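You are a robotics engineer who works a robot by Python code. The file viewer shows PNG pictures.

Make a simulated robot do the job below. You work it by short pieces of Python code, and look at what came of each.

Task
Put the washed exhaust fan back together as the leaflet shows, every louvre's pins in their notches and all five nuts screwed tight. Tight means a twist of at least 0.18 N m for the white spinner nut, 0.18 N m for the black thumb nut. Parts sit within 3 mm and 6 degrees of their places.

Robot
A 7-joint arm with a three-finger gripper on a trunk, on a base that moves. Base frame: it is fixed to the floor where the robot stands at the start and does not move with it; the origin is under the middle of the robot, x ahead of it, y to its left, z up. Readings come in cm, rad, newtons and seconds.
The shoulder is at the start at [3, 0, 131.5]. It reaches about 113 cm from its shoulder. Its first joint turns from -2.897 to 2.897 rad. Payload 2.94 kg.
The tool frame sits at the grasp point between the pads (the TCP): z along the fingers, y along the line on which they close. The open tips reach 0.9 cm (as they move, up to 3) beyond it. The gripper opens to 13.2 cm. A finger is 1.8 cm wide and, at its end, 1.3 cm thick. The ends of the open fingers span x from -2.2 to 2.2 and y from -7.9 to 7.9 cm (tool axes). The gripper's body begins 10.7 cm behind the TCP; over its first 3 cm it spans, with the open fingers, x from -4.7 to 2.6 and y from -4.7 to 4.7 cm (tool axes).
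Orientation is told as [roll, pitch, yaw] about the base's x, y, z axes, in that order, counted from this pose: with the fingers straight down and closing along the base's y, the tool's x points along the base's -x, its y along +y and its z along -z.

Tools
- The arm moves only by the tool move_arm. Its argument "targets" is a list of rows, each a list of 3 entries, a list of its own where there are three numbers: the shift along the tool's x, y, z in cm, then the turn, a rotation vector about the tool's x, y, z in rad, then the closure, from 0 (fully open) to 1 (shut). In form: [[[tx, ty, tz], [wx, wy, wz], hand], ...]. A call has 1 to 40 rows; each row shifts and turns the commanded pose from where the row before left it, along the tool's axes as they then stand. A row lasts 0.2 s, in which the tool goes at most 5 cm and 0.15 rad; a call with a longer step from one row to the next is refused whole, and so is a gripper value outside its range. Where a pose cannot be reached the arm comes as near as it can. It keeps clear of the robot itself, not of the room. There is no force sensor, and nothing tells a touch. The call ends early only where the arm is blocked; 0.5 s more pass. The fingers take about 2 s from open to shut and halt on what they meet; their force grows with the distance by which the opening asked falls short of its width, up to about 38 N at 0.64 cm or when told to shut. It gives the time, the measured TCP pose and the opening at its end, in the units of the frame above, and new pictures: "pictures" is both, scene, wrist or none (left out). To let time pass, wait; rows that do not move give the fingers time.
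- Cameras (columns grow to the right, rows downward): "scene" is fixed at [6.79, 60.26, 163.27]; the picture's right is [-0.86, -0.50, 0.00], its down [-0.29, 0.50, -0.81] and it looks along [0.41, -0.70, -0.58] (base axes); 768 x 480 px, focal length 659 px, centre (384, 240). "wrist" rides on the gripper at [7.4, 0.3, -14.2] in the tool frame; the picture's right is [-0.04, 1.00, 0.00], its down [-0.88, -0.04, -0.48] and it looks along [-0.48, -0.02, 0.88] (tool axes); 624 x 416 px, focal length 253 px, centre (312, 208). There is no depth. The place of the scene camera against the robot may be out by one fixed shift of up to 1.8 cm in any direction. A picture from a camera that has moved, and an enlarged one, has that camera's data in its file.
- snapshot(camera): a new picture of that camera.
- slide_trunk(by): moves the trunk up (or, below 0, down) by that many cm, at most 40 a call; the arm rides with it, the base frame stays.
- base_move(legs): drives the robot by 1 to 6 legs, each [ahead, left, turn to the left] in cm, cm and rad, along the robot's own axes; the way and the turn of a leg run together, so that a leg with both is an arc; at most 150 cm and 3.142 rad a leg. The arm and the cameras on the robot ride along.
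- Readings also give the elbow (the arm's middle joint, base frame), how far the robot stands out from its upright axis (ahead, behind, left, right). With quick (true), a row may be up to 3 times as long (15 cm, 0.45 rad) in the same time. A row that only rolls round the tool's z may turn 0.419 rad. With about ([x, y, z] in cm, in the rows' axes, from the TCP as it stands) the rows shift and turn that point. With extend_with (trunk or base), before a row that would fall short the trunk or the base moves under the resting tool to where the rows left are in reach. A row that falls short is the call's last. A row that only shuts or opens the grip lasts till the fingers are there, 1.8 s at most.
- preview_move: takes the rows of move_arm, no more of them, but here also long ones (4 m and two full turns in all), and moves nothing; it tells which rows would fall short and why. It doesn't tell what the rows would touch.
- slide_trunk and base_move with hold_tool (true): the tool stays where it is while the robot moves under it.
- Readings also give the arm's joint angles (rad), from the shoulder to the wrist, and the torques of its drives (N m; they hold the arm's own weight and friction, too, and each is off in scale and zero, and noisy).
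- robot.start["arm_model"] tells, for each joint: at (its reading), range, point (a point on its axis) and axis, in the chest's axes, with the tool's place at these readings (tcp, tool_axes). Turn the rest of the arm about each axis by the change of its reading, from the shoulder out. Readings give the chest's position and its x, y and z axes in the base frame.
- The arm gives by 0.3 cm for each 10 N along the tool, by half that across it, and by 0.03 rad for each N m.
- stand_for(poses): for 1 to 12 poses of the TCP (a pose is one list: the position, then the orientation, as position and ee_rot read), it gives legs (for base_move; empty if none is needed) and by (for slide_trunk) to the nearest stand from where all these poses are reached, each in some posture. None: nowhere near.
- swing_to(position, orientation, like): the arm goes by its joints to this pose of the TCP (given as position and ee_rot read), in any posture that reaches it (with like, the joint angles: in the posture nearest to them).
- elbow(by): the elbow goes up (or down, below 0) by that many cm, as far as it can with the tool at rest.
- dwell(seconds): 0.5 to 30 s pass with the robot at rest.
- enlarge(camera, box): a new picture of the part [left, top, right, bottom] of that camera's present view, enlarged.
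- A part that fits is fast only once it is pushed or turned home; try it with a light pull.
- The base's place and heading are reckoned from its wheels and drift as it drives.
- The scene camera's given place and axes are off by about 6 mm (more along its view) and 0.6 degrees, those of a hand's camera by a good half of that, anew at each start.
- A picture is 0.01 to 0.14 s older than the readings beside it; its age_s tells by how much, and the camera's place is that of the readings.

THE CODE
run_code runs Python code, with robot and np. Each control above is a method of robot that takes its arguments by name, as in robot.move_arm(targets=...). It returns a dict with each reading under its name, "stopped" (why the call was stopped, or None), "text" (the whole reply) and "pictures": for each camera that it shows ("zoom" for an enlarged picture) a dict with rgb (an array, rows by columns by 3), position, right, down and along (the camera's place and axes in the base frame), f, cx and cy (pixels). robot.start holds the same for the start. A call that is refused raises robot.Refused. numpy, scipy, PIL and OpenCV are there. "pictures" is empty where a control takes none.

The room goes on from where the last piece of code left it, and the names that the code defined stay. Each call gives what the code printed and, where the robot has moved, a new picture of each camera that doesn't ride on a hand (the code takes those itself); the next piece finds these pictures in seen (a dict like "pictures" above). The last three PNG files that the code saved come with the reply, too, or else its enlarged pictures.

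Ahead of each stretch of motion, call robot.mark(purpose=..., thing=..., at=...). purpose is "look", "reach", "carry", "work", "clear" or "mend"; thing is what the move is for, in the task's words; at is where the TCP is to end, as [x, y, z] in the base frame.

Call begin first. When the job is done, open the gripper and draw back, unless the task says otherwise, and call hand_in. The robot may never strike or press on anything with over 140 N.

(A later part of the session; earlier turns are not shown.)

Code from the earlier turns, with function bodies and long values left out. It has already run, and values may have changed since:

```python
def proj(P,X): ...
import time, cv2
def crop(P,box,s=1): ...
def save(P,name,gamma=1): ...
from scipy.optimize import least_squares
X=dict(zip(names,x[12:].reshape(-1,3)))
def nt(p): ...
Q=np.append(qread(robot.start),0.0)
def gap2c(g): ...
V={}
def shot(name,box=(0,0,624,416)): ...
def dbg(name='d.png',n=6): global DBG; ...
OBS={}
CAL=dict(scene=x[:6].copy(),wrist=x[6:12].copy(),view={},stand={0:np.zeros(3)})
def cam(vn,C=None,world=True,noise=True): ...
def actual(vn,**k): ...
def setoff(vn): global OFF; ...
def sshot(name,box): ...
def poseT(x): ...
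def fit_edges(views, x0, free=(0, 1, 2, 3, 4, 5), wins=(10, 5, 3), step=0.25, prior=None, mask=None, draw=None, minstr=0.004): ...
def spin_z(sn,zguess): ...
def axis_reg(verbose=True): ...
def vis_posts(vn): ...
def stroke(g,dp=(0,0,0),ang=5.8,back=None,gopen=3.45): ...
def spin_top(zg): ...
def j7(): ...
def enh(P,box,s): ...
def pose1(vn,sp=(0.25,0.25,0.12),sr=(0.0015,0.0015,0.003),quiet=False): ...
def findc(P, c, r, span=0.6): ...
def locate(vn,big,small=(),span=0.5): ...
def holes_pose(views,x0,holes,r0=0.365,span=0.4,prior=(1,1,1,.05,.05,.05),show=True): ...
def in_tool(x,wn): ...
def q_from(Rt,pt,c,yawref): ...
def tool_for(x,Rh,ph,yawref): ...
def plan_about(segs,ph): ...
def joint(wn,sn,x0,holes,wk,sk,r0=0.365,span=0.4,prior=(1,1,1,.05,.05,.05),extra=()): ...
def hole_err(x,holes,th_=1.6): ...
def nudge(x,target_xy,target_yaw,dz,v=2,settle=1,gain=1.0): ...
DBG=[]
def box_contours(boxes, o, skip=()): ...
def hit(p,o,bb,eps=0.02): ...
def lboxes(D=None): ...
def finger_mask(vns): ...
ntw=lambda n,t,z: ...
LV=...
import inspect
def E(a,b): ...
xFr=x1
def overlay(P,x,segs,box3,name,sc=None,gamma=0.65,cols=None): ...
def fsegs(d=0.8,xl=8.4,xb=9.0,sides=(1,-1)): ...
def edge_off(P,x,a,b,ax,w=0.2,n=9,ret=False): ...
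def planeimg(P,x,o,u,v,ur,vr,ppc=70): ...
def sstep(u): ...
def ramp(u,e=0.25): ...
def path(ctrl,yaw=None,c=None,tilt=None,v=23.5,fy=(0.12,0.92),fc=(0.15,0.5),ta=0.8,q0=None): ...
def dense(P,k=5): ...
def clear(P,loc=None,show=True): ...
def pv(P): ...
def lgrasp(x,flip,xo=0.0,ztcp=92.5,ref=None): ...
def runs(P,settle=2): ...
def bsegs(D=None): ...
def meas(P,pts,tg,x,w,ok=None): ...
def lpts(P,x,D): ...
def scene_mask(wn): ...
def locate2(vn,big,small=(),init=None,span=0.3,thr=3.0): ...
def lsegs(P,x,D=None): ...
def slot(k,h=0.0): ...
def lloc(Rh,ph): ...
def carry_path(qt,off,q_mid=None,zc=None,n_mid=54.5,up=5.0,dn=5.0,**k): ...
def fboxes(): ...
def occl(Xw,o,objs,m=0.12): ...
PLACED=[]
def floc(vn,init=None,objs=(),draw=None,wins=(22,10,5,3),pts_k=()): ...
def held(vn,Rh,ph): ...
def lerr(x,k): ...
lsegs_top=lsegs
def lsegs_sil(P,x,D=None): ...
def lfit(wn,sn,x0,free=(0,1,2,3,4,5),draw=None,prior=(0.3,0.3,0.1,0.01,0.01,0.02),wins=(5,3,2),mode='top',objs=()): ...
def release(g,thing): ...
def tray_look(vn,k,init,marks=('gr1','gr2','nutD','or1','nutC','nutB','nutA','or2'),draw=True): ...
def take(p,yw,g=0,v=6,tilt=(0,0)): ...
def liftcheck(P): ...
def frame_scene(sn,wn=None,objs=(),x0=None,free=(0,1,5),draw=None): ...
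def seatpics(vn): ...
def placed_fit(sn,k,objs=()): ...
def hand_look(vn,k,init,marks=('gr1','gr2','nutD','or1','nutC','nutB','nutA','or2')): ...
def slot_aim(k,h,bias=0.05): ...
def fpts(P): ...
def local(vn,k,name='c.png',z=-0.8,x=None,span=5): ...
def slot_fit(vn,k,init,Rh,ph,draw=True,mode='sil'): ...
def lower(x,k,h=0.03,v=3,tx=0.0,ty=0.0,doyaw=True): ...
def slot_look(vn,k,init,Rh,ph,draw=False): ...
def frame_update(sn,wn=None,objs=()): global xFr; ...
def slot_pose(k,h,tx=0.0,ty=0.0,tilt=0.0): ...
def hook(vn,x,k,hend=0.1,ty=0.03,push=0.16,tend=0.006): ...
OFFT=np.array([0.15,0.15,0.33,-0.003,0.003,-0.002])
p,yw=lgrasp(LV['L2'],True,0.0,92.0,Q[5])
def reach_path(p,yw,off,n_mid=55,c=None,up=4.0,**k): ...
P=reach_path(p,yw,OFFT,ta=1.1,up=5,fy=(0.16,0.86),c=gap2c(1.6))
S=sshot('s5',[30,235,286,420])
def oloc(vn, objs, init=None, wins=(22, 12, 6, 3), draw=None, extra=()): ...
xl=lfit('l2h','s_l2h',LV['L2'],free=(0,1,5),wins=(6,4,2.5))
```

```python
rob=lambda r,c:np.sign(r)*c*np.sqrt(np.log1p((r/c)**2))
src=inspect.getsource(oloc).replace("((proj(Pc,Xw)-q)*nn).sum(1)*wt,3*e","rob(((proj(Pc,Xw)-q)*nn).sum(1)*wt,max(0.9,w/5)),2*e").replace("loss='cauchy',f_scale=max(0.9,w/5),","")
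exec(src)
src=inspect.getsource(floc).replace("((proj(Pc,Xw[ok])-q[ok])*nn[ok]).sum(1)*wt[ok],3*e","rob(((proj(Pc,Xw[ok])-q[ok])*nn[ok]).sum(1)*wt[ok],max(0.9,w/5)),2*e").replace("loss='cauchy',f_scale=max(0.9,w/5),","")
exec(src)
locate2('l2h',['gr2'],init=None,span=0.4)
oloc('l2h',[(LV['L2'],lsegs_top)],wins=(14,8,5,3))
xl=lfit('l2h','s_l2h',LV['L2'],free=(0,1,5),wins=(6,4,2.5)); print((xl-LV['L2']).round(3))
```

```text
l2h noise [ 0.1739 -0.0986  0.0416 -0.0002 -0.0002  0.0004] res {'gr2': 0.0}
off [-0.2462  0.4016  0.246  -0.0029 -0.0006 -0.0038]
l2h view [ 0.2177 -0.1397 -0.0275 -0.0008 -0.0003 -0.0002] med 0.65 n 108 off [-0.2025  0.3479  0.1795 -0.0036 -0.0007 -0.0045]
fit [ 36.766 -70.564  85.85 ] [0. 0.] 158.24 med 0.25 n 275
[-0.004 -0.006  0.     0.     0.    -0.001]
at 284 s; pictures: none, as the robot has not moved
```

```python
LV['L2']=xl; setoff('l2h')
p,yw=lgrasp(LV['L2'],True,0.0,89.23,Q[5]); take(p,yw)
shot('l2g'); sshot('s_l2g',[440,120,696,280]); DBG.clear(); locate2('l2g',['gr2'],init='l2h',span=0.35); dbg()
xs_=fit_edges([(cam('s_l2g'),lsegs_top(cam('s_l2g'),LV['L2']))],LV['L2'],free=(0,1,5),wins=(5,3,2),mask=lambda vi,Xw,uv:scene_mask('l2g')(Xw,cam('s_l2g')['position']),draw=['b.png'])
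oloc('l2g',[(xs_,lsegs_top)],wins=(14,8,5,3),draw='a.png')
x=lfit('l2g',None,xs_,free=(0,1,5),wins=(6,3,2)); Rh,ph=in_tool(x,'l2g'); print(ph.round(3),Rh.round(4).tolist(),actual('l2g').round(3))
```

```text
OFF [-0.2025  0.3479  0.1795 -0.0036 -0.0007 -0.0045]
corr [ 0.35 -0.2  -2.62] 0.0013
t 287.1 pos [ 36.63 -70.43  89.14] err [-0.34  0.47  0.09] [-0.0009  0.0004 -0.0087] gap 0.46 stop None
   J [1.045, 0.794, 0.468, 1.047, 0.003, 0.829, -0.672] tau [1.67, -37.52, -24.41, -11.9, 0.04, 0.14, -0.06] chest [-1.94, -8.01, 122.56]
l2g noise [ 0.0506 -0.1392  0.0462 -0.0002 -0.0001  0.    ] res {'gr2': 0.0}
off [-0.2508  0.2975  0.1069 -0.0008 -0.0022 -0.0061]
fit [ 36.726 -70.668  85.85 ] [0. 0.] 158.01 med 0.01 n 143
l2g view [ 0.047  -0.1686 -0.0008 -0.0009 -0.0001  0.0007] med 0.32 n 84 off [-0.252   0.2626  0.0622 -0.0015 -0.0022 -0.0055]
fit [ 36.726 -70.668  85.85 ] [0. 0.] 158.01 med 0.3 n 87
[-0.014 -0.032  3.263] [[1.0, 0.0029, -0.0006], [0.0029, -1.0, 0.0025], [-0.0006, -0.0025, -1.0]] [ 36.721 -70.64   89.113   0.002  -0.001  -0.381]
at 287 s; pictures: scene, d.png, b.png, a.png
```

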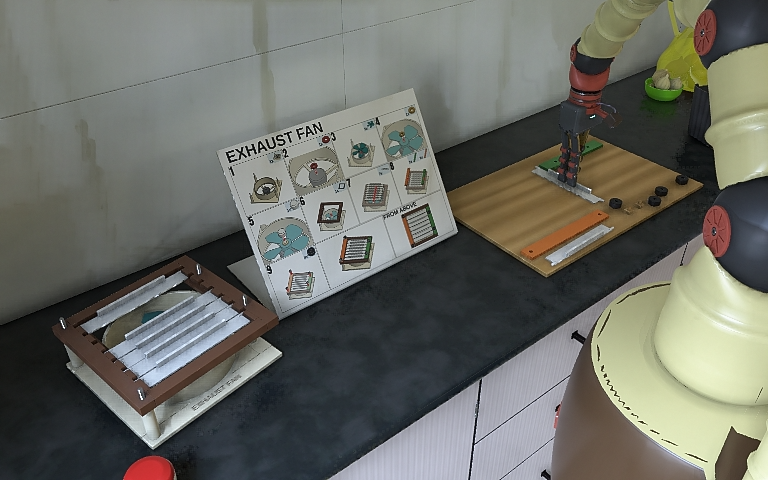

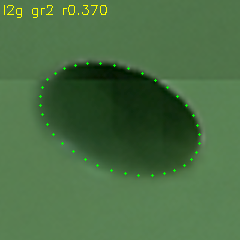

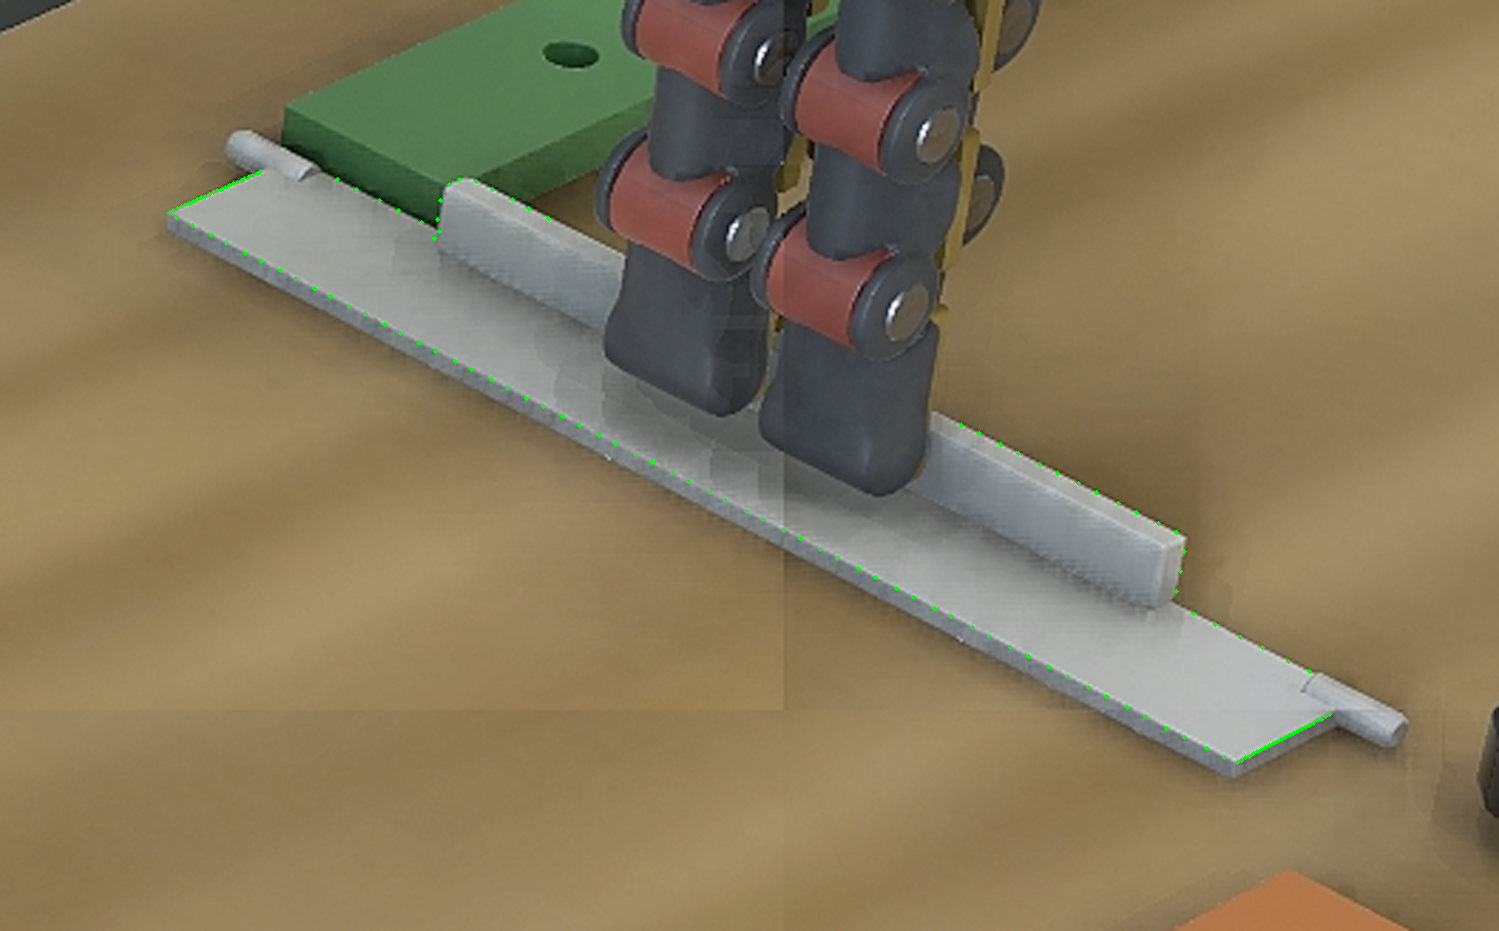

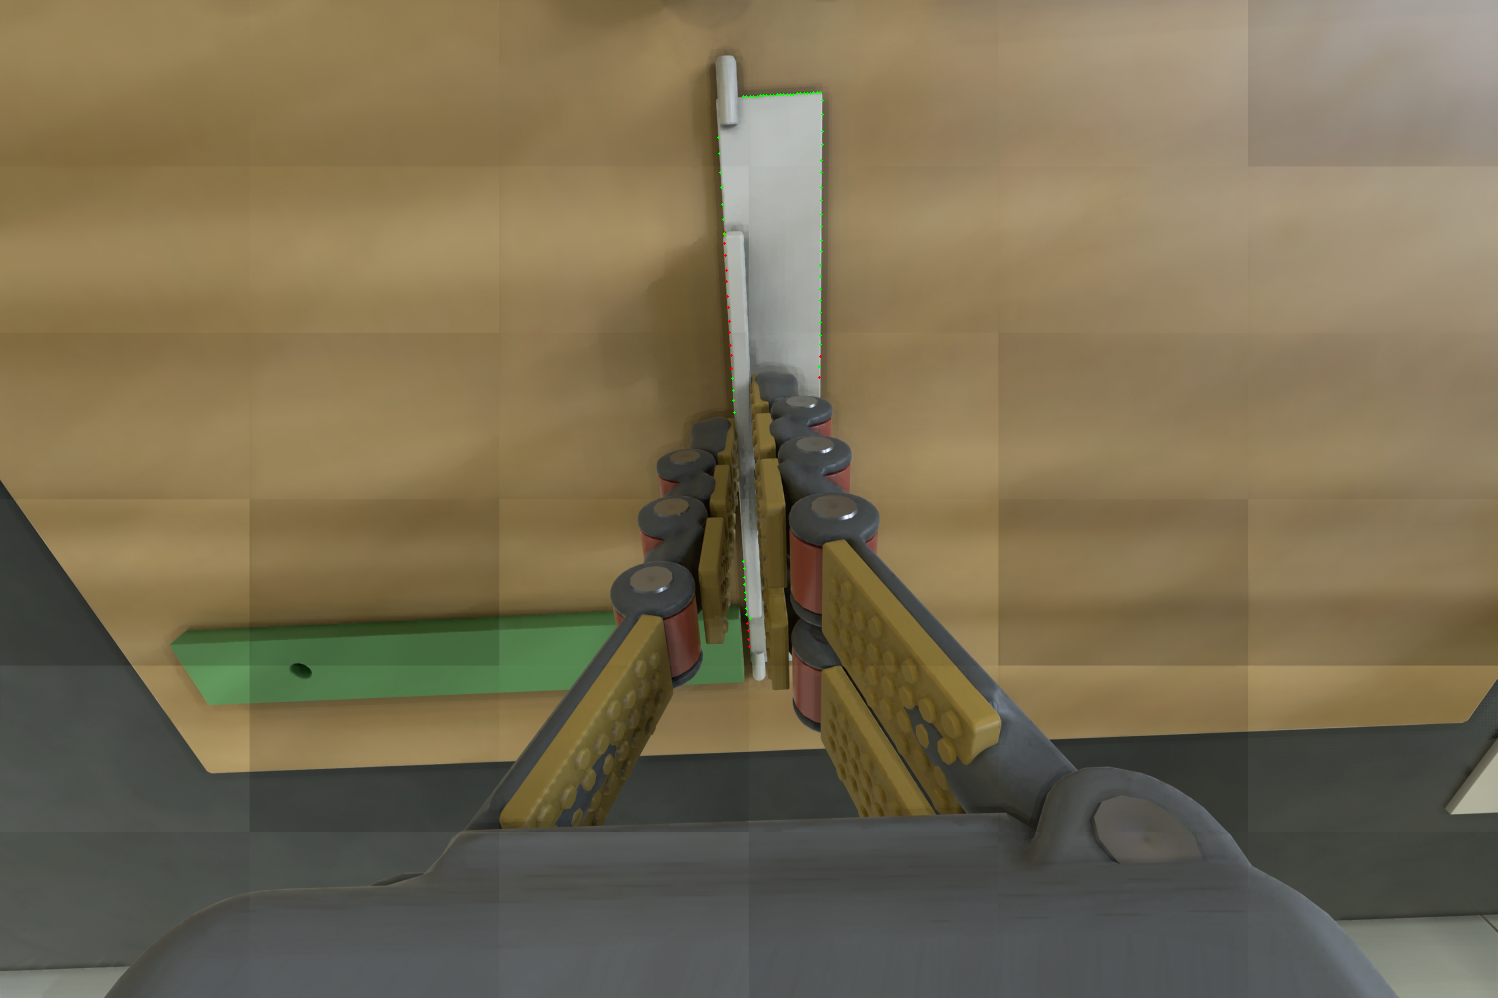

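```python
OFFH=np.array([0.3,0.17,-0.18,-0.005,0.003,-0.003]); OFF=OFFH.copy()
qt=tool_for(slot_pose(5,1.95,-0.08,0.0,0.03),Rh,ph,np.radians(80)); print(qt.round(3),nt(qt[:3]))
def carry_path(qt,off,zc=None,n_mid=54.5,up=5.0,dn=5.0,**k):
    q=Q[:3]; pe=qt[:3]-off[:3]; n0,t0,_=nt(q); n1,t1,_=nt(pe); zc=zc or pe[2]+3.2; ex=max(0,n1-63)
    C=[q+[0,0,up*0.6],q+ntw(0,0,up*1.3),ntw(min(n0,n_mid+0.45*(n0-n_mid)),t0+0.35*(-20-t0)+4,0.5*(q[2]+up+zc)),ntw(n_mid,max(-20,t0+22),zc-0.5),ntw(n_mid,min(20+0.9*ex,t1-12),zc+0.3),pe+[0,0,dn],pe+[0,0,dn*0.5],pe]
    return path(C,yaw=qt[5]-off[5],tilt=qt[3:5]-off[3:5],**k)
P=carry_path(qt,OFFH,ta=1.2,n_mid=55,fy=(0.13,0.6)); clear(P,lloc(Rh,ph)); liftcheck(P); pv(P)
```

```text
[80.246 12.328 98.144  0.029 -0.004  1.39   1.   ] [70.5  40.27 98.14]
30 rows; leaflet 4.12 studs {'sFL': 3.54, 'sNL': 10.37, 'sFR': 0.82, 'sNR': 3.19}
[[59.9, -52.9, 89.1, -21.5], [59.9, -52.9, 91.3, -21.5], [59.3, -49.1, 95.5, -19.7], [57.9, -40.7, 97.4, -4.2], [56.6, -32.0, 98.8, 12.7], [55.8, -23.2, 100.0, 29.6], [55.3, -14.3, 100.7, 46.5], [55.2, -5.4, 101.1, 63.4], [55.4, 3.5, 101.4, 78.4], [56.0, 12.4, 101.7, 79.8], [57.6, 21.2, 101.9, 79.8], [60.8, 29.5, 102.3, 79.8], [66.1, 36.3, 102.6, 79.8], [70.2, 39.9, 100.5, 79.8], [70.3, 40.0, 98.4, 79.8]]
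at + 1.5 lateral 0.03 yaw 0.0
at + 3 lateral 0.37 yaw 0.0
every row is in reach
at 287 s; pictures: scene
```

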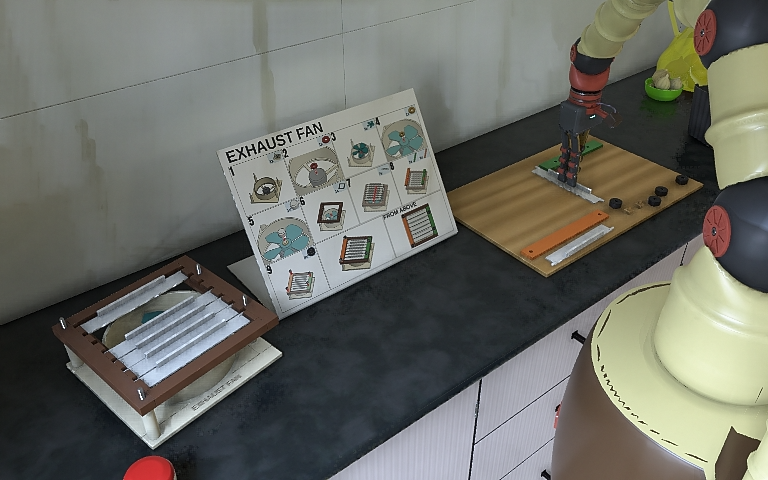

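```python
robot.mark(purpose='carry',thing='louvre',at=[float(qt[0]),float(qt[1]),float(qt[2]-1.85)])
runs(P)
x1,x=slot_look('l2p',5,'l6p',Rh,ph,draw=True)
```

```text
t 294.4 pos [80.32 12.19 98.21] err [ 0.37  0.03 -0.11] [-0.0029 -0.0001 -0.0082] gap 0.46 stop None
   J [-0.239, 0.998, 0.244, 0.733, 0.031, 1.147, -1.166] tau [1.22, -41.32, -26.53, -14.48, -0.01, 0.27, -0.01] chest [-1.6, -7.22, 122.68]
l2p view [ 0.0621 -0.0541  0.0846 -0.0024 -0.0004  0.0004] med 0.24 n 172 off [ 0.2097  0.0737 -0.1871 -0.004   0.0026 -0.0043]
fit [80.198 12.332 94.876] [ 0.0291 -0.0065] -100.62 med 0.43 n 87
   left pin [ 0.042 -0.058  2.235]
   right pin [ 0.033 -0.089  1.651]
   plate edge [ 0.034 -0.073  1.942]
fit [80.189 12.336 94.872] [0.0319 0.0019] -100.54 med 0.28 n 204
   left pin [ 0.041 -0.079  2.241]
   right pin [ 0.031 -0.088  1.636]
   plate edge [ 0.035 -0.083  1.958]
in hand [-0.008 -0.017  3.267]
at 294 s; pictures: scene, a.png, b.png, c.png
```

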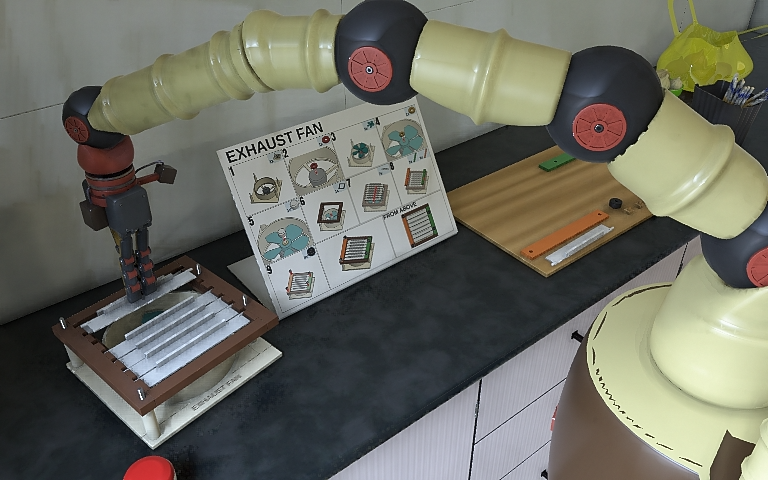

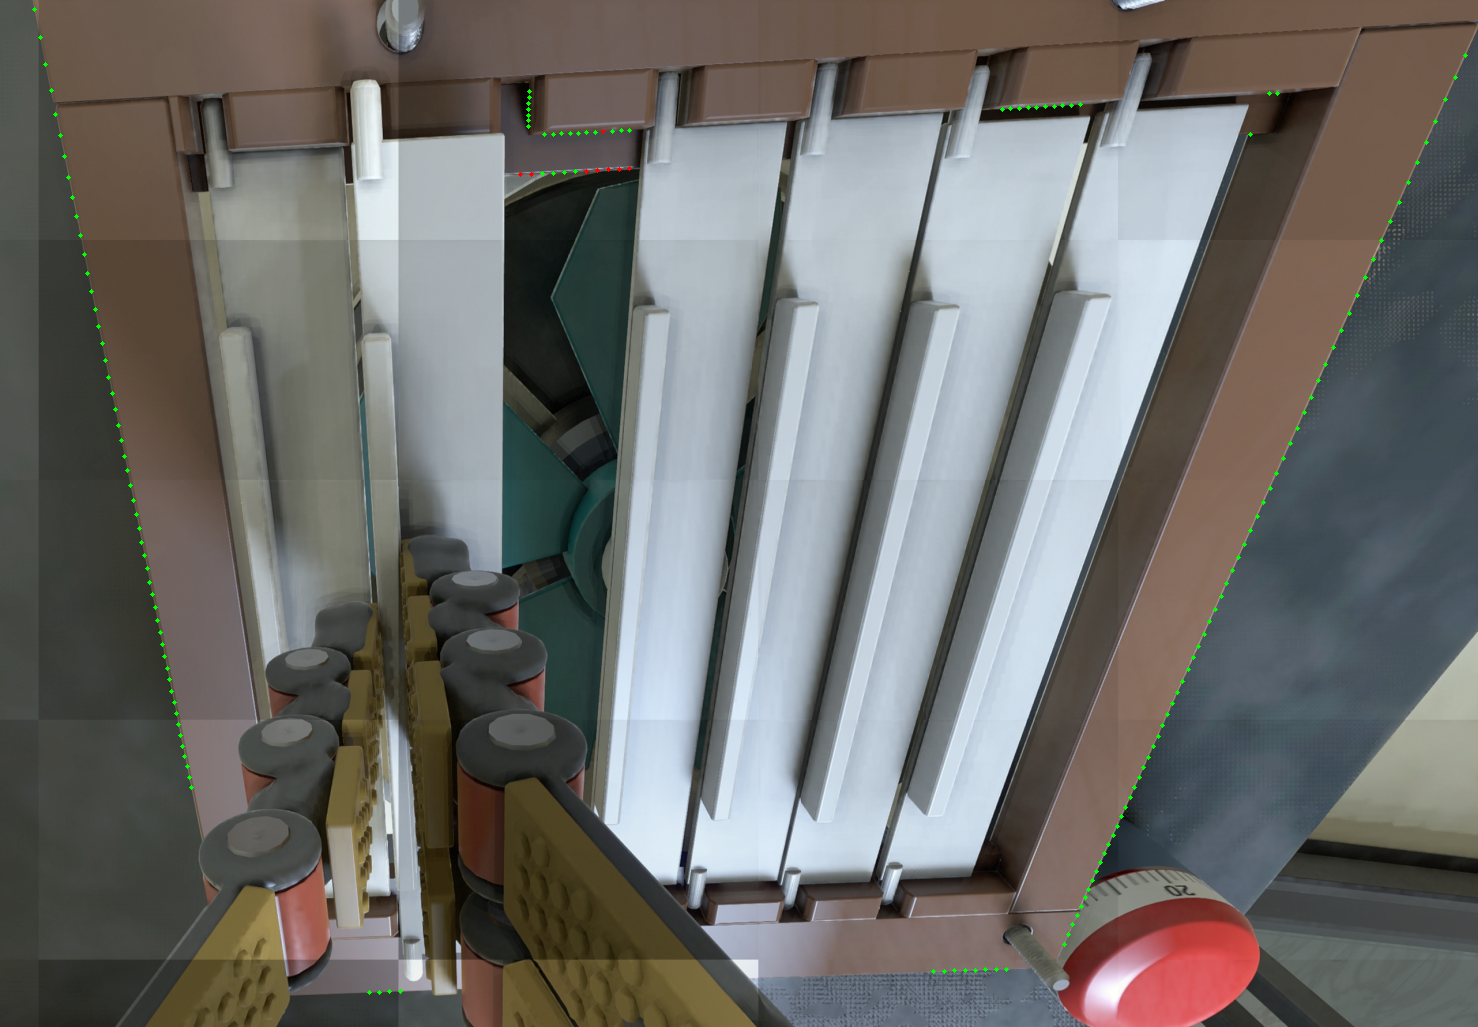

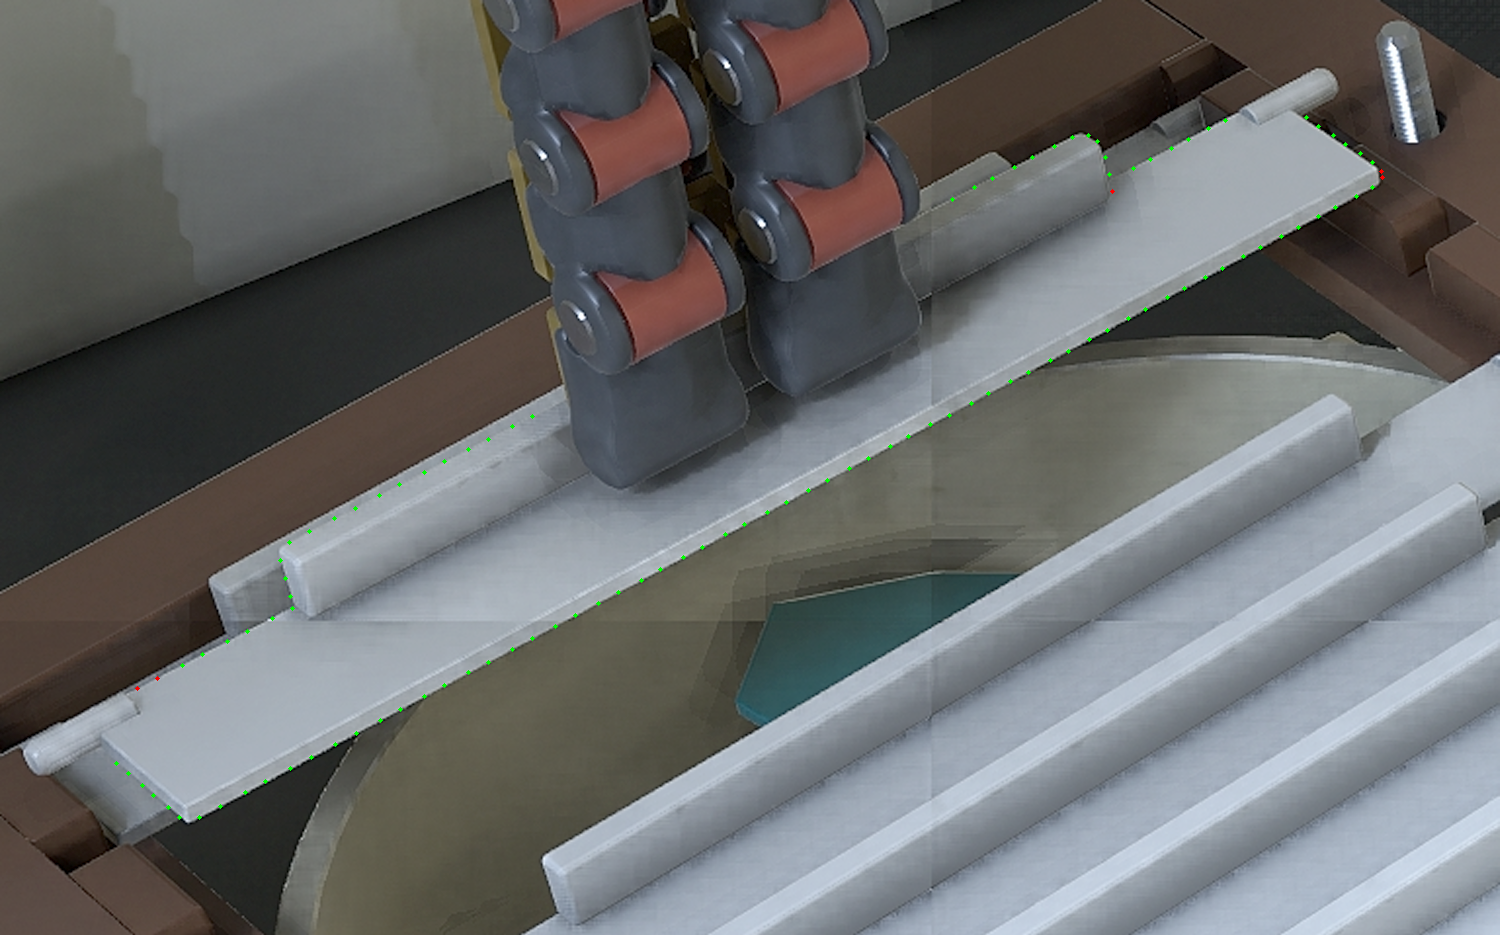

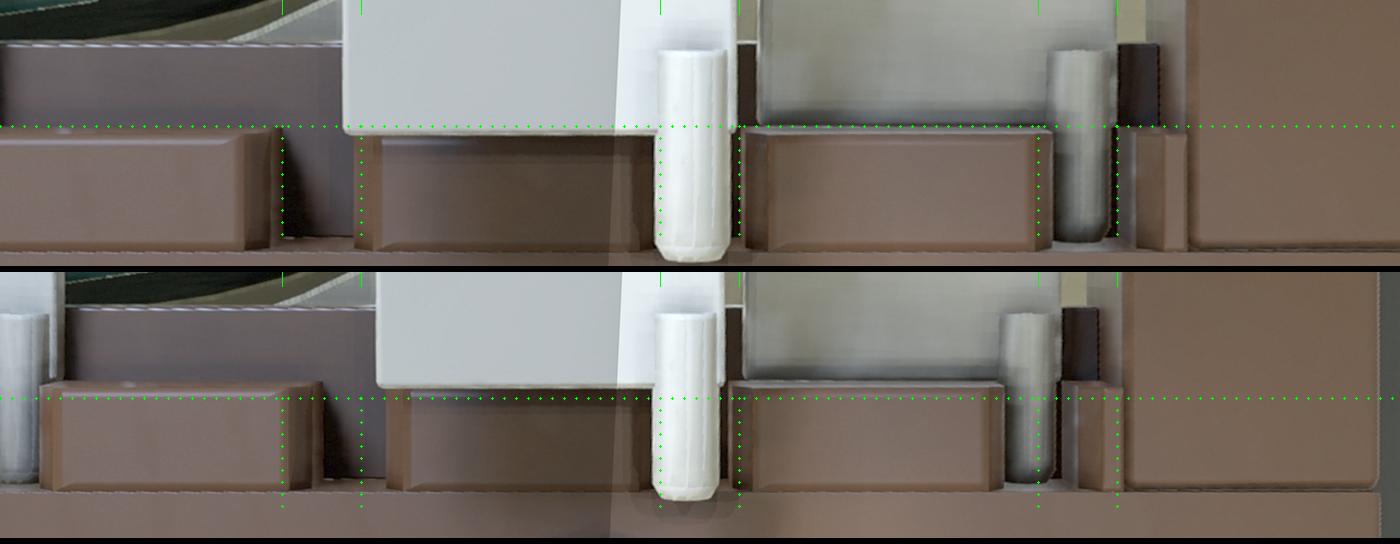

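```python
exec(inspect.getsource(hook).replace("min(d[0],-0.03)","min(d[0],-0.06)"))
Rh,ph=hook('l2p',x,5,hend=0.1,ty=-0.01,push=0.14)
x1,x=slot_look('l2d',5,'l2p',Rh,ph); save(crop(V['s_l2d'],[100,100,1536,1120],1.0),'b.png',0.8)
```

```text
OFF [ 0.2097  0.0737 -0.1871 -0.004   0.0026 -0.0043]
tilt 0.0322 d [ 0.036 -0.083  1.938] dyaw 0.0003
t 296.5 pos [80.47 12.11 96.39] err [ 0.44 -0.07 -0.1 ] [-0.0034  0.0072 -0.0082] gap 0.46 stop None
   J [-0.246, 1.044, 0.232, 0.703, 0.007, 1.159, -1.148] tau [1.76, -41.93, -25.6, -13.99, -0.34, 0.25, 0.01] chest [-1.56, -7.17, 122.68]
change of error [ 0.062 -0.106  0.017 -0.     0.007 -0.   ]
l2d view [-0.0159 -0.0443 -0.0046 -0.0017  0.0007 -0.0007] med 0.26 n 165 off [ 0.2932  0.0577 -0.1475 -0.0052  0.0073 -0.0052]
fit [80.33  12.264 93.073] [0.0049 0.0114] -100.59 med 0.32 n 87
   left pin [0.078 0.079 0.177]
   right pin [0.078 0.055 0.102]
   plate edge [0.075 0.068 0.169]
fit [80.326 12.275 93.085] [0.0078 0.0217] -100.54 med 0.31 n 163
   left pin [0.068 0.065 0.197]
   right pin [0.068 0.059 0.105]
   plate edge [0.068 0.062 0.204]
in hand [-0.024 -0.012  3.256]
at 297 s; pictures: scene, c.png, b.png
```

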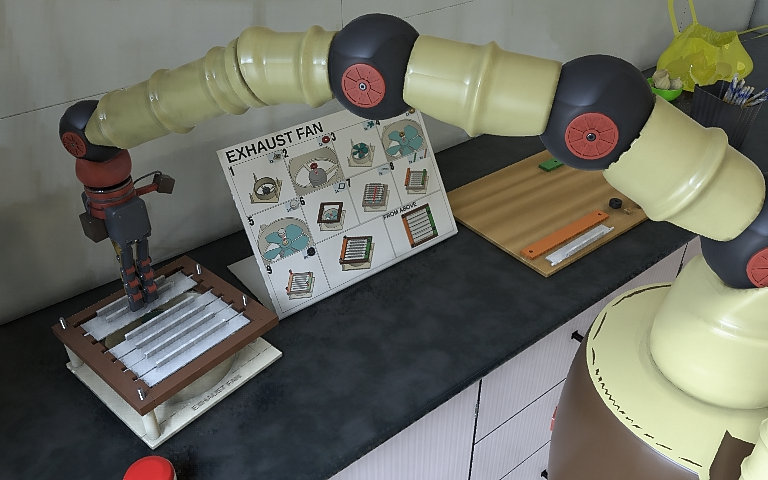

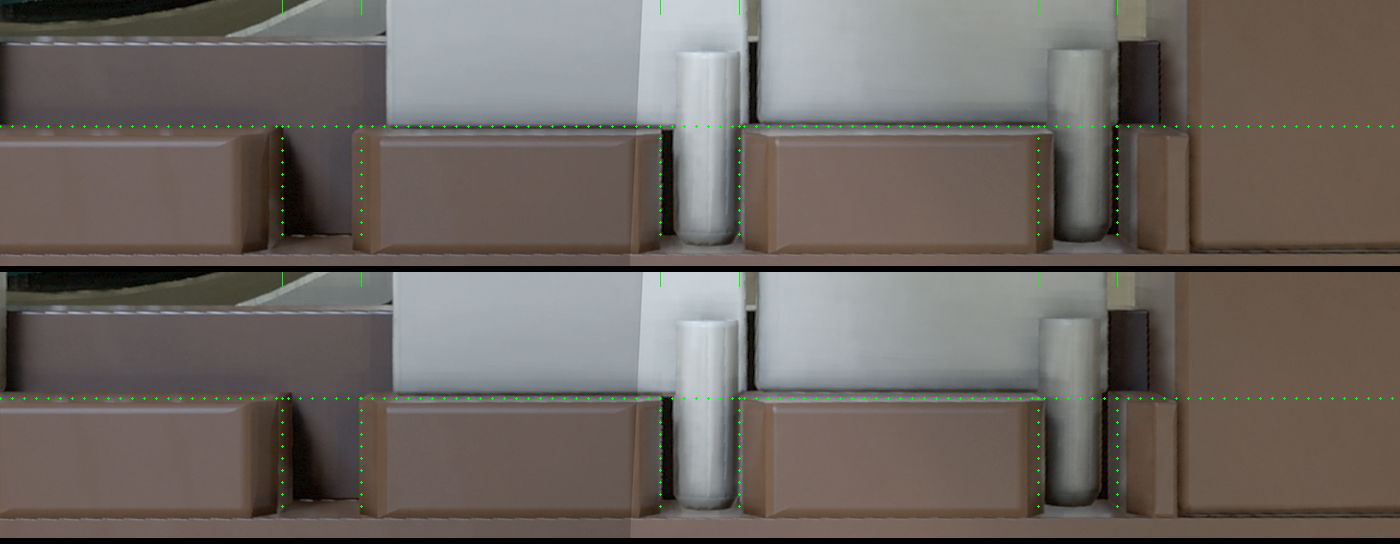

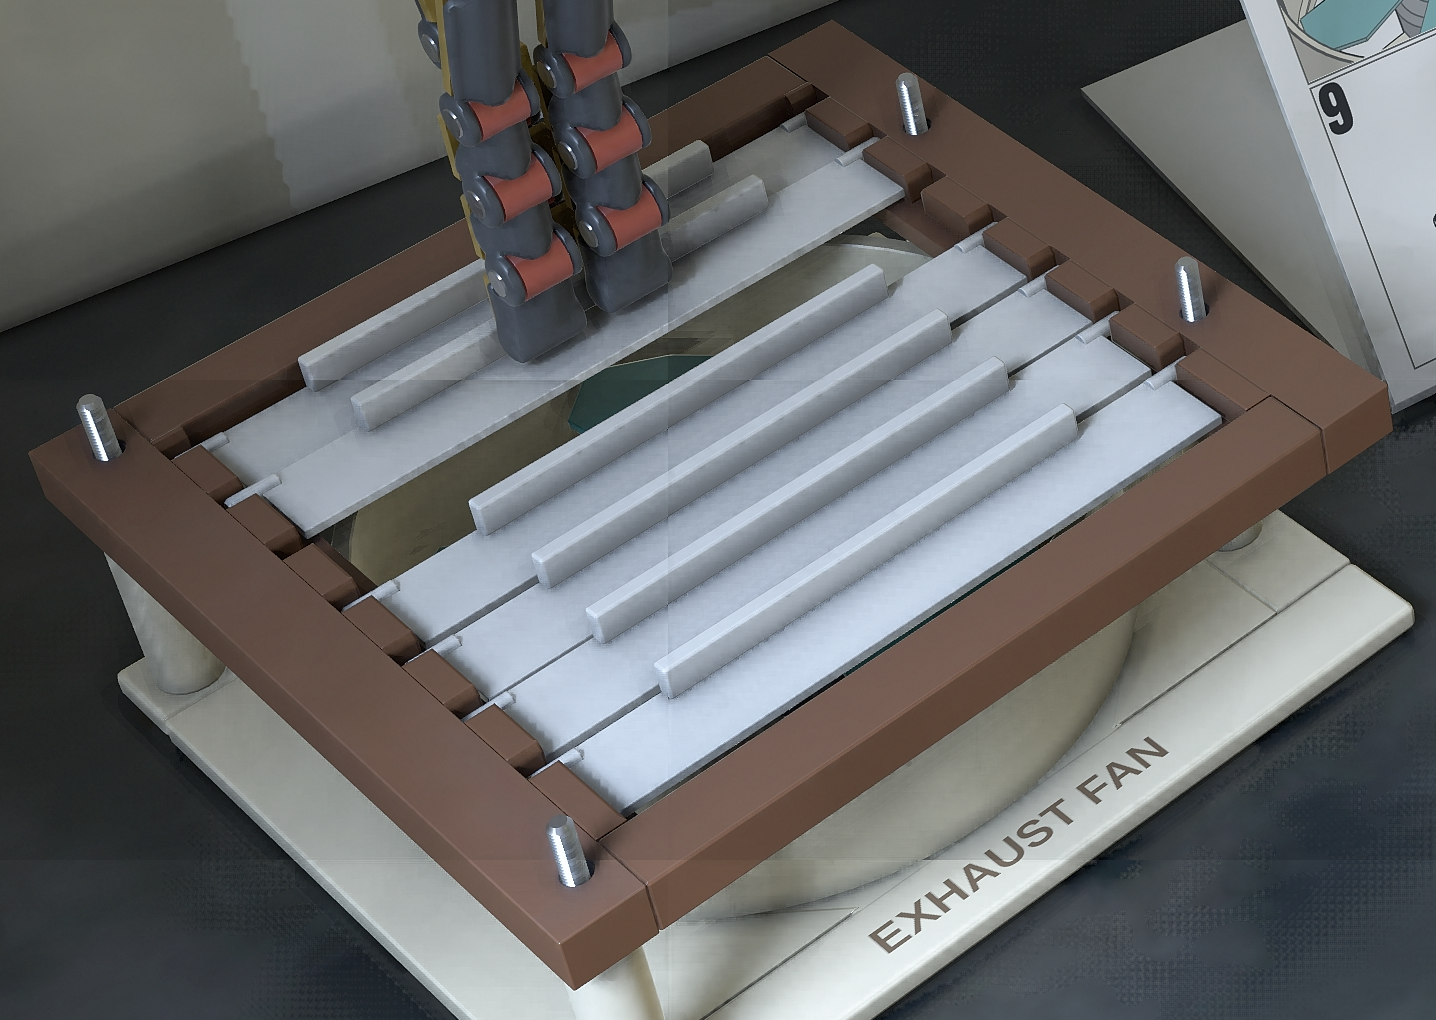

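```python
PLACED.append((slot(5)+np.r_[poseT(xFr)[0]@[0.06,0.04,0],0,0,0],lboxes()))
OFFT=np.array([-0.15,0.3,0.1,-0.003,0.0,-0.004]); setoff('l2d')
p,yw=lgrasp(LV['L1'],False,0.0,92.0,Q[5]); print(np.degrees(yw),nt(p))
def reach_near(p,yw,off,c=None,up=5.0,**k):
    q=Q[:3]; pe=p-off[:3]; zc=max(101.3,q[2]+3.5); n0,t0,_=nt(q); n1,t1,_=nt(pe); u=0.22
    C=[q+[0,0,up*0.6],[q[0],q[1],zc+0.5],ntw(min(58,n0+u*(n1-n0)),t0+u*(t1-t0),zc+0.3),ntw(n1+0.12*(n0-n1),t1+0.25*(t0-t1),pe[2]+6),pe+[0,0,4.5],pe+[0,0,2],pe]
    return path(C,yaw=yw-off[5],tilt=-off[3:5],c=c,**k)
P=reach_near(p,yw,OFFT,ta=1.1,c=gap2c(1.6)); clear(P); liftcheck(P); pv(P)
```

```text
OFF [ 0.2932  0.0577 -0.1475 -0.0052  0.0073 -0.0052]
69.89221170309132 [ 42.43 -35.98  92.  ]
25 rows; leaflet 4.36 studs {'sFL': 8.43, 'sNL': 16.55, 'sFR': 4.56, 'sNR': 2.73}
[[70.4, 40.1, 96.6, 79.8], [70.2, 39.9, 99.2, 79.8], [66.5, 34.8, 101.5, 79.5], [61.7, 27.0, 101.4, 78.4], [57.8, 18.8, 101.0, 77.3], [54.6, 10.3, 100.3, 76.1], [51.8, 1.6, 99.6, 75.0], [49.2, -7.1, 98.8, 73.8], [46.9, -15.9, 98.1, 72.7], [44.8, -24.7, 97.3, 71.5], [43.2, -33.1, 96.0, 70.5], [42.7, -36.2, 92.8, 70.1], [42.7, -36.2, 91.9, 70.1]]
at + 1.5 lateral 0.08 yaw 0.0
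at + 3 lateral 0.67 yaw -0.0
every row is in reach
at 297 s; pictures: scene
```

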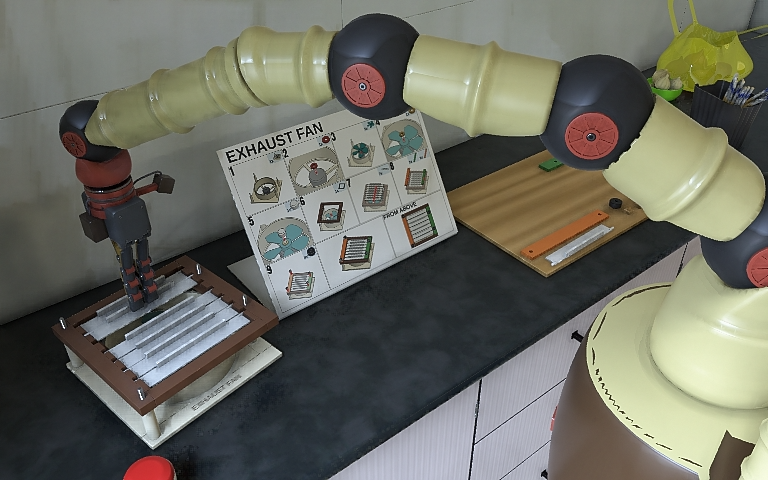

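```python
release(1.3,'louvre')
P=reach_near(p,yw,OFFT,ta=1.1,c=gap2c(1.6))
robot.mark(purpose='reach',thing='louvre',at=[float(p[0]),float(p[1]),89.2])
runs(P,1)
shot('l1h'); sshot('s_l1h',[440,160,696,320]); DBG.clear(); locate2('l1h',['or1','or2'],init='l2g',span=0.5); dbg()
save(crop(V['l1h'],[0,0,3744,2496],0.4),'a.png',0.8)
S=sshot('s6',[30,235,286,420]); save(crop(S,[100,100,1536,1120],1.0),'b.png',0.8); frame_update('s6'); x=placed_fit('s6',5,PLACED[:4])
```

```text
t 297.3 pos [80.45 12.12 96.35] err [ 0.42 -0.06 -0.14] [-0.0034  0.0072 -0.0082] gap 1.24 stop None
   J [-0.246, 1.044, 0.232, 0.703, 0.005, 1.159, -1.147] tau [1.22, -41.71, -26.84, -14.68, 0.02, 0.22, -0.08] chest [-1.57, -7.2, 122.68]
t 303.2 pos [ 26.69 -48.65  92.13] err [-0.18  0.45  0.23] [-0.0036  0.0013 -0.0068] gap 1.54 stop None
   J [1.0, 0.215, 0.749, 1.698, 0.002, 0.475, -2.224] tau [1.18, -24.27, -19.48, -8.46, -0.1, 0.15, 0.03] chest [-1.98, -7.76, 122.67]
l1h noise [ 0.0728 -0.4413 -0.2532 -0.001   0.0004  0.023 ] res {'or1': 0.2, 'or2': 0.4}
off [-0.3281  0.273  -0.1042 -0.0022  0.0025  0.019 ]
fit [73.724 13.563 93.728] [-0.0014 -0.0006] -100.49 med 0.25 n 361
frame [73.699 13.57  93.728] -100.49
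fit [80.317 12.311 92.934] [0. 0.] -100.41 med 0.24 n 124
   left pin [0.032 0.024 0.011]
   right pin [ 0.032  0.049 -0.011]
   plate edge [0.035 0.037 0.002]
at 303 s; pictures: scene, d.png, a.png, b.png
```

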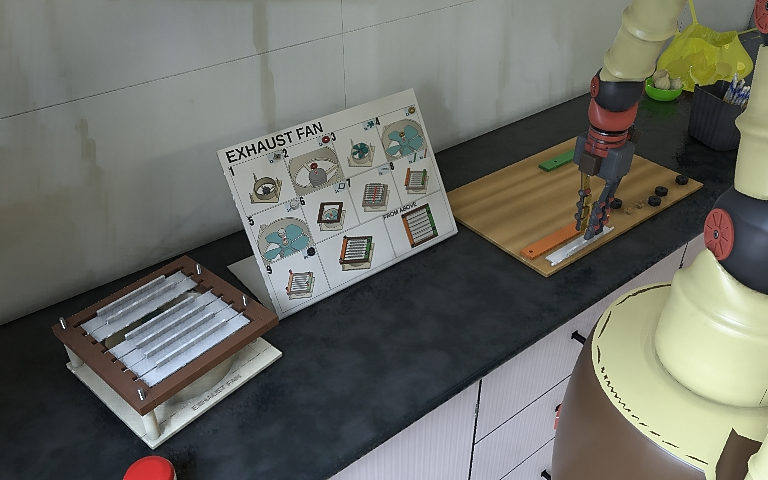

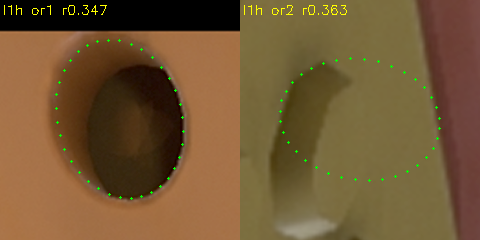

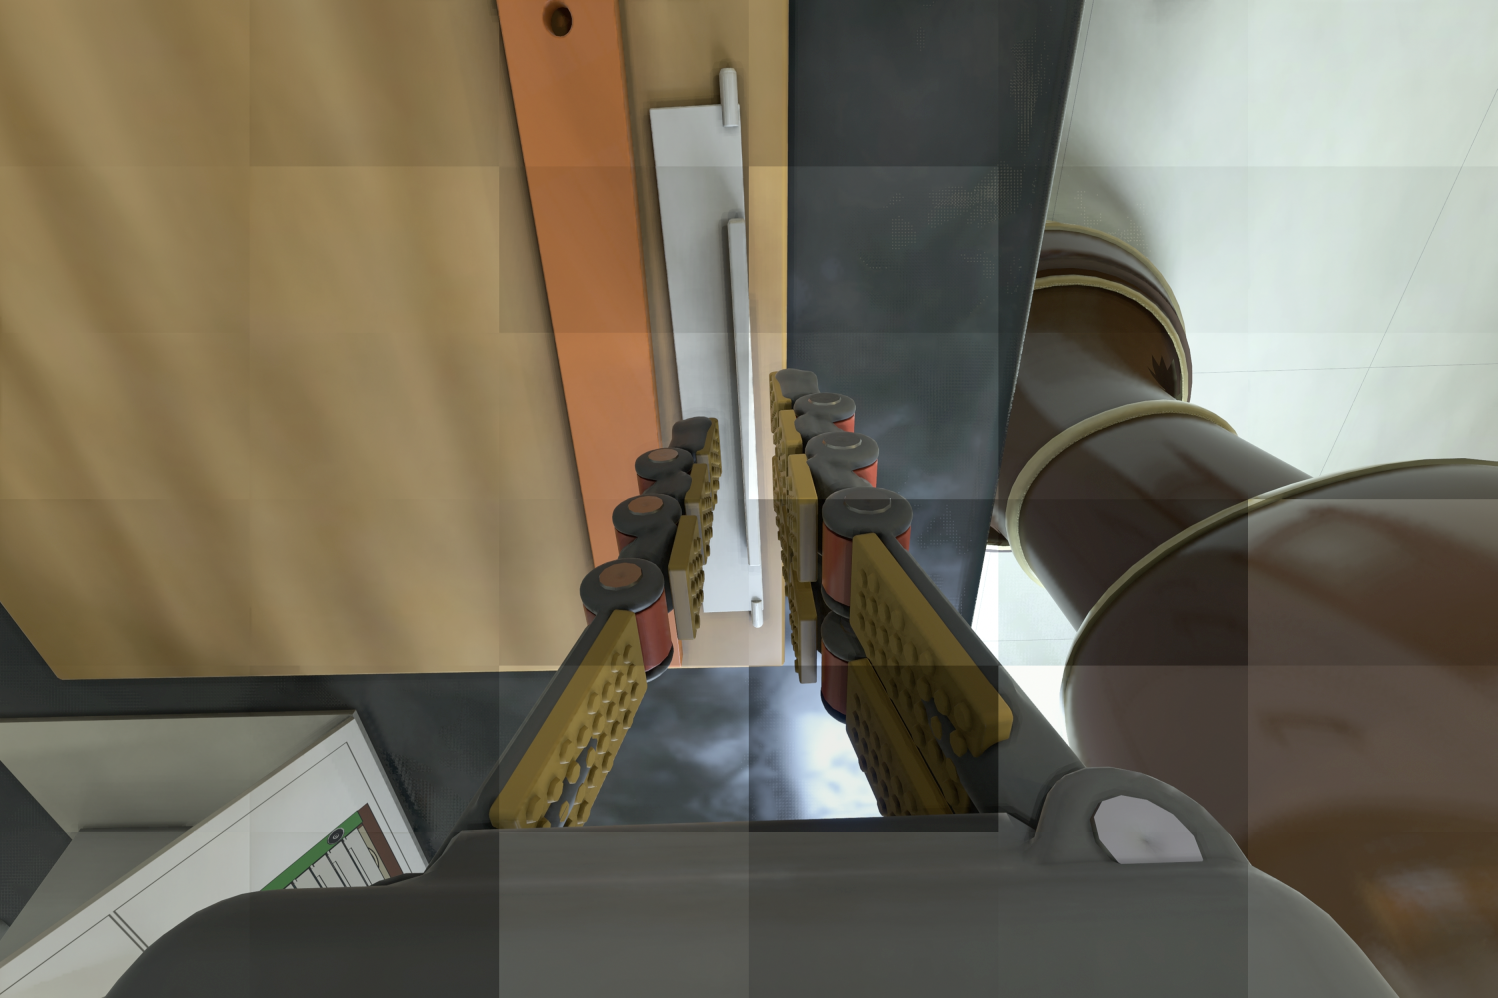

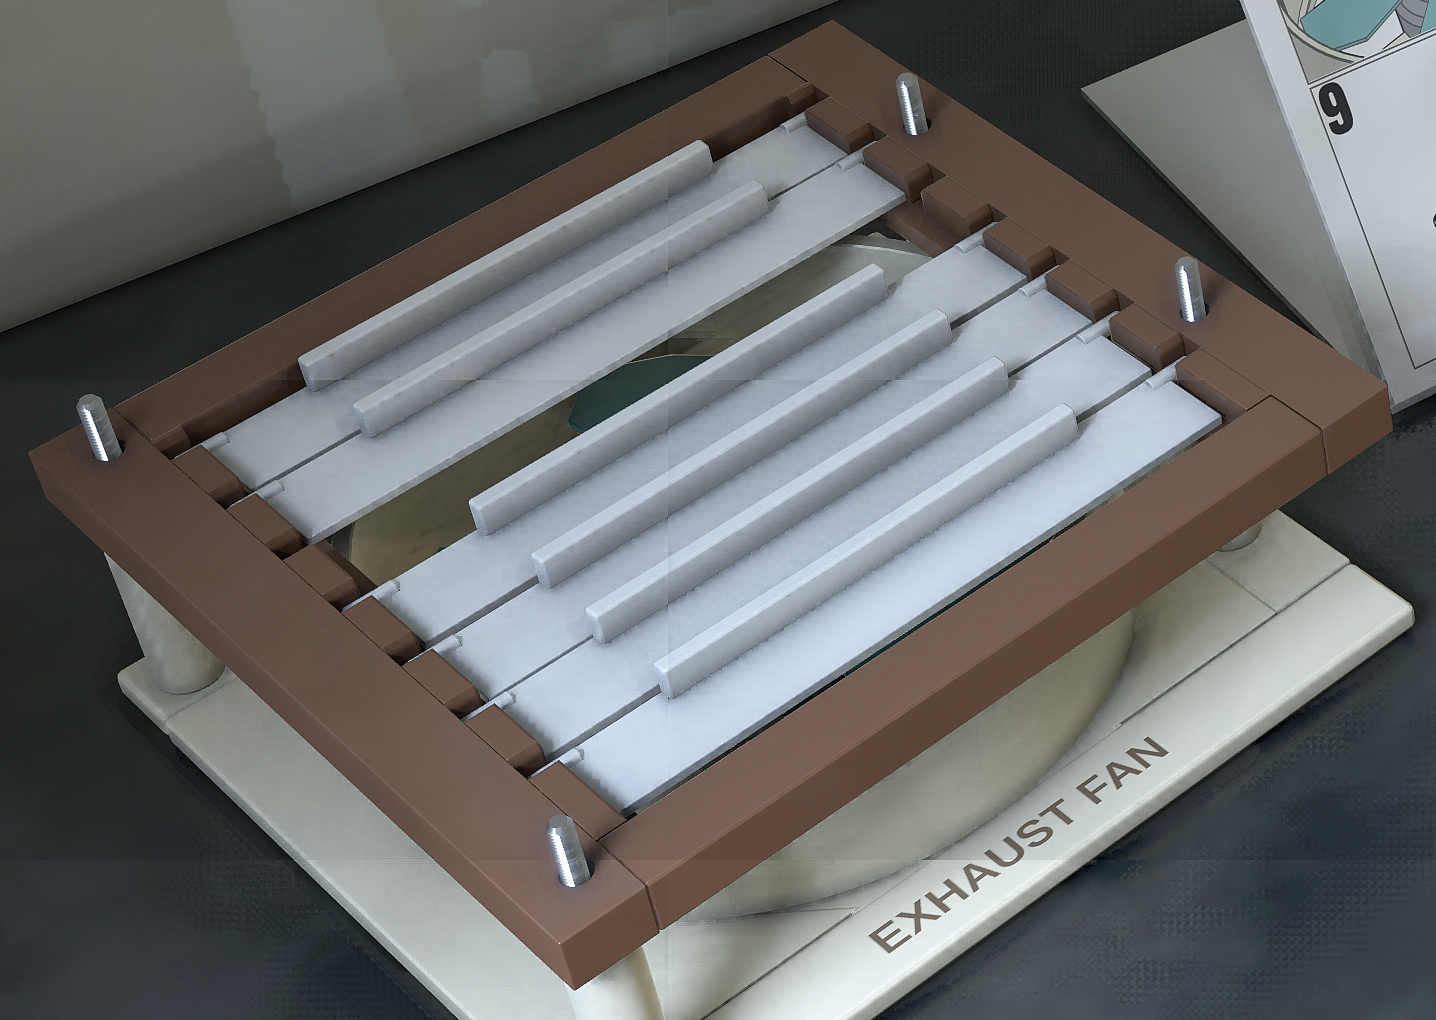

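```python
def lscene(wn,x0,draw=None):
    P=cam('s_'+wn); m=scene_mask(wn)
    return fit_edges([(P,lsegs_top(P,x0))],x0,free=(0,1,5),wins=(6,3,2),mask=lambda vi,Xw,uv:m(Xw,P['position']),draw=draw)
DBG.clear(); locate2('l1h',['or1'],init='l2g',span=0.4)
xs_=lscene('l1h',LV['L1'],draw=['b.png']); print((xs_-LV['L1']).round(3))
oloc('l1h',[(xs_,lsegs_top)],wins=(14,8,5,3),draw='a.png')
xl=lfit('l1h',None,xs_,free=(0,1,5),wins=(6,4,2.5))
```

```text
l1h noise [ 0.124  -0.2978  0.0198 -0.0002 -0.0001 -0.    ] res {'or1': 0.0}
off [-0.1143  0.3632  0.1754 -0.0013  0.002  -0.0041]
fit [ 26.698 -48.84   85.85 ] [0. 0.] 69.9 med 0.2 n 101
[-0.029 -0.038  0.     0.     0.     0.   ]
l1h view [ 0.1157 -0.299  -0.0087 -0.0005 -0.0001  0.0004] med 0.25 n 127 off [-0.1255  0.3593  0.1451 -0.0016  0.002  -0.0036]
fit [ 26.698 -48.841  85.85 ] [0. 0.] 69.94 med 0.04 n 130
at 303 s; pictures: b.png, a.png
```

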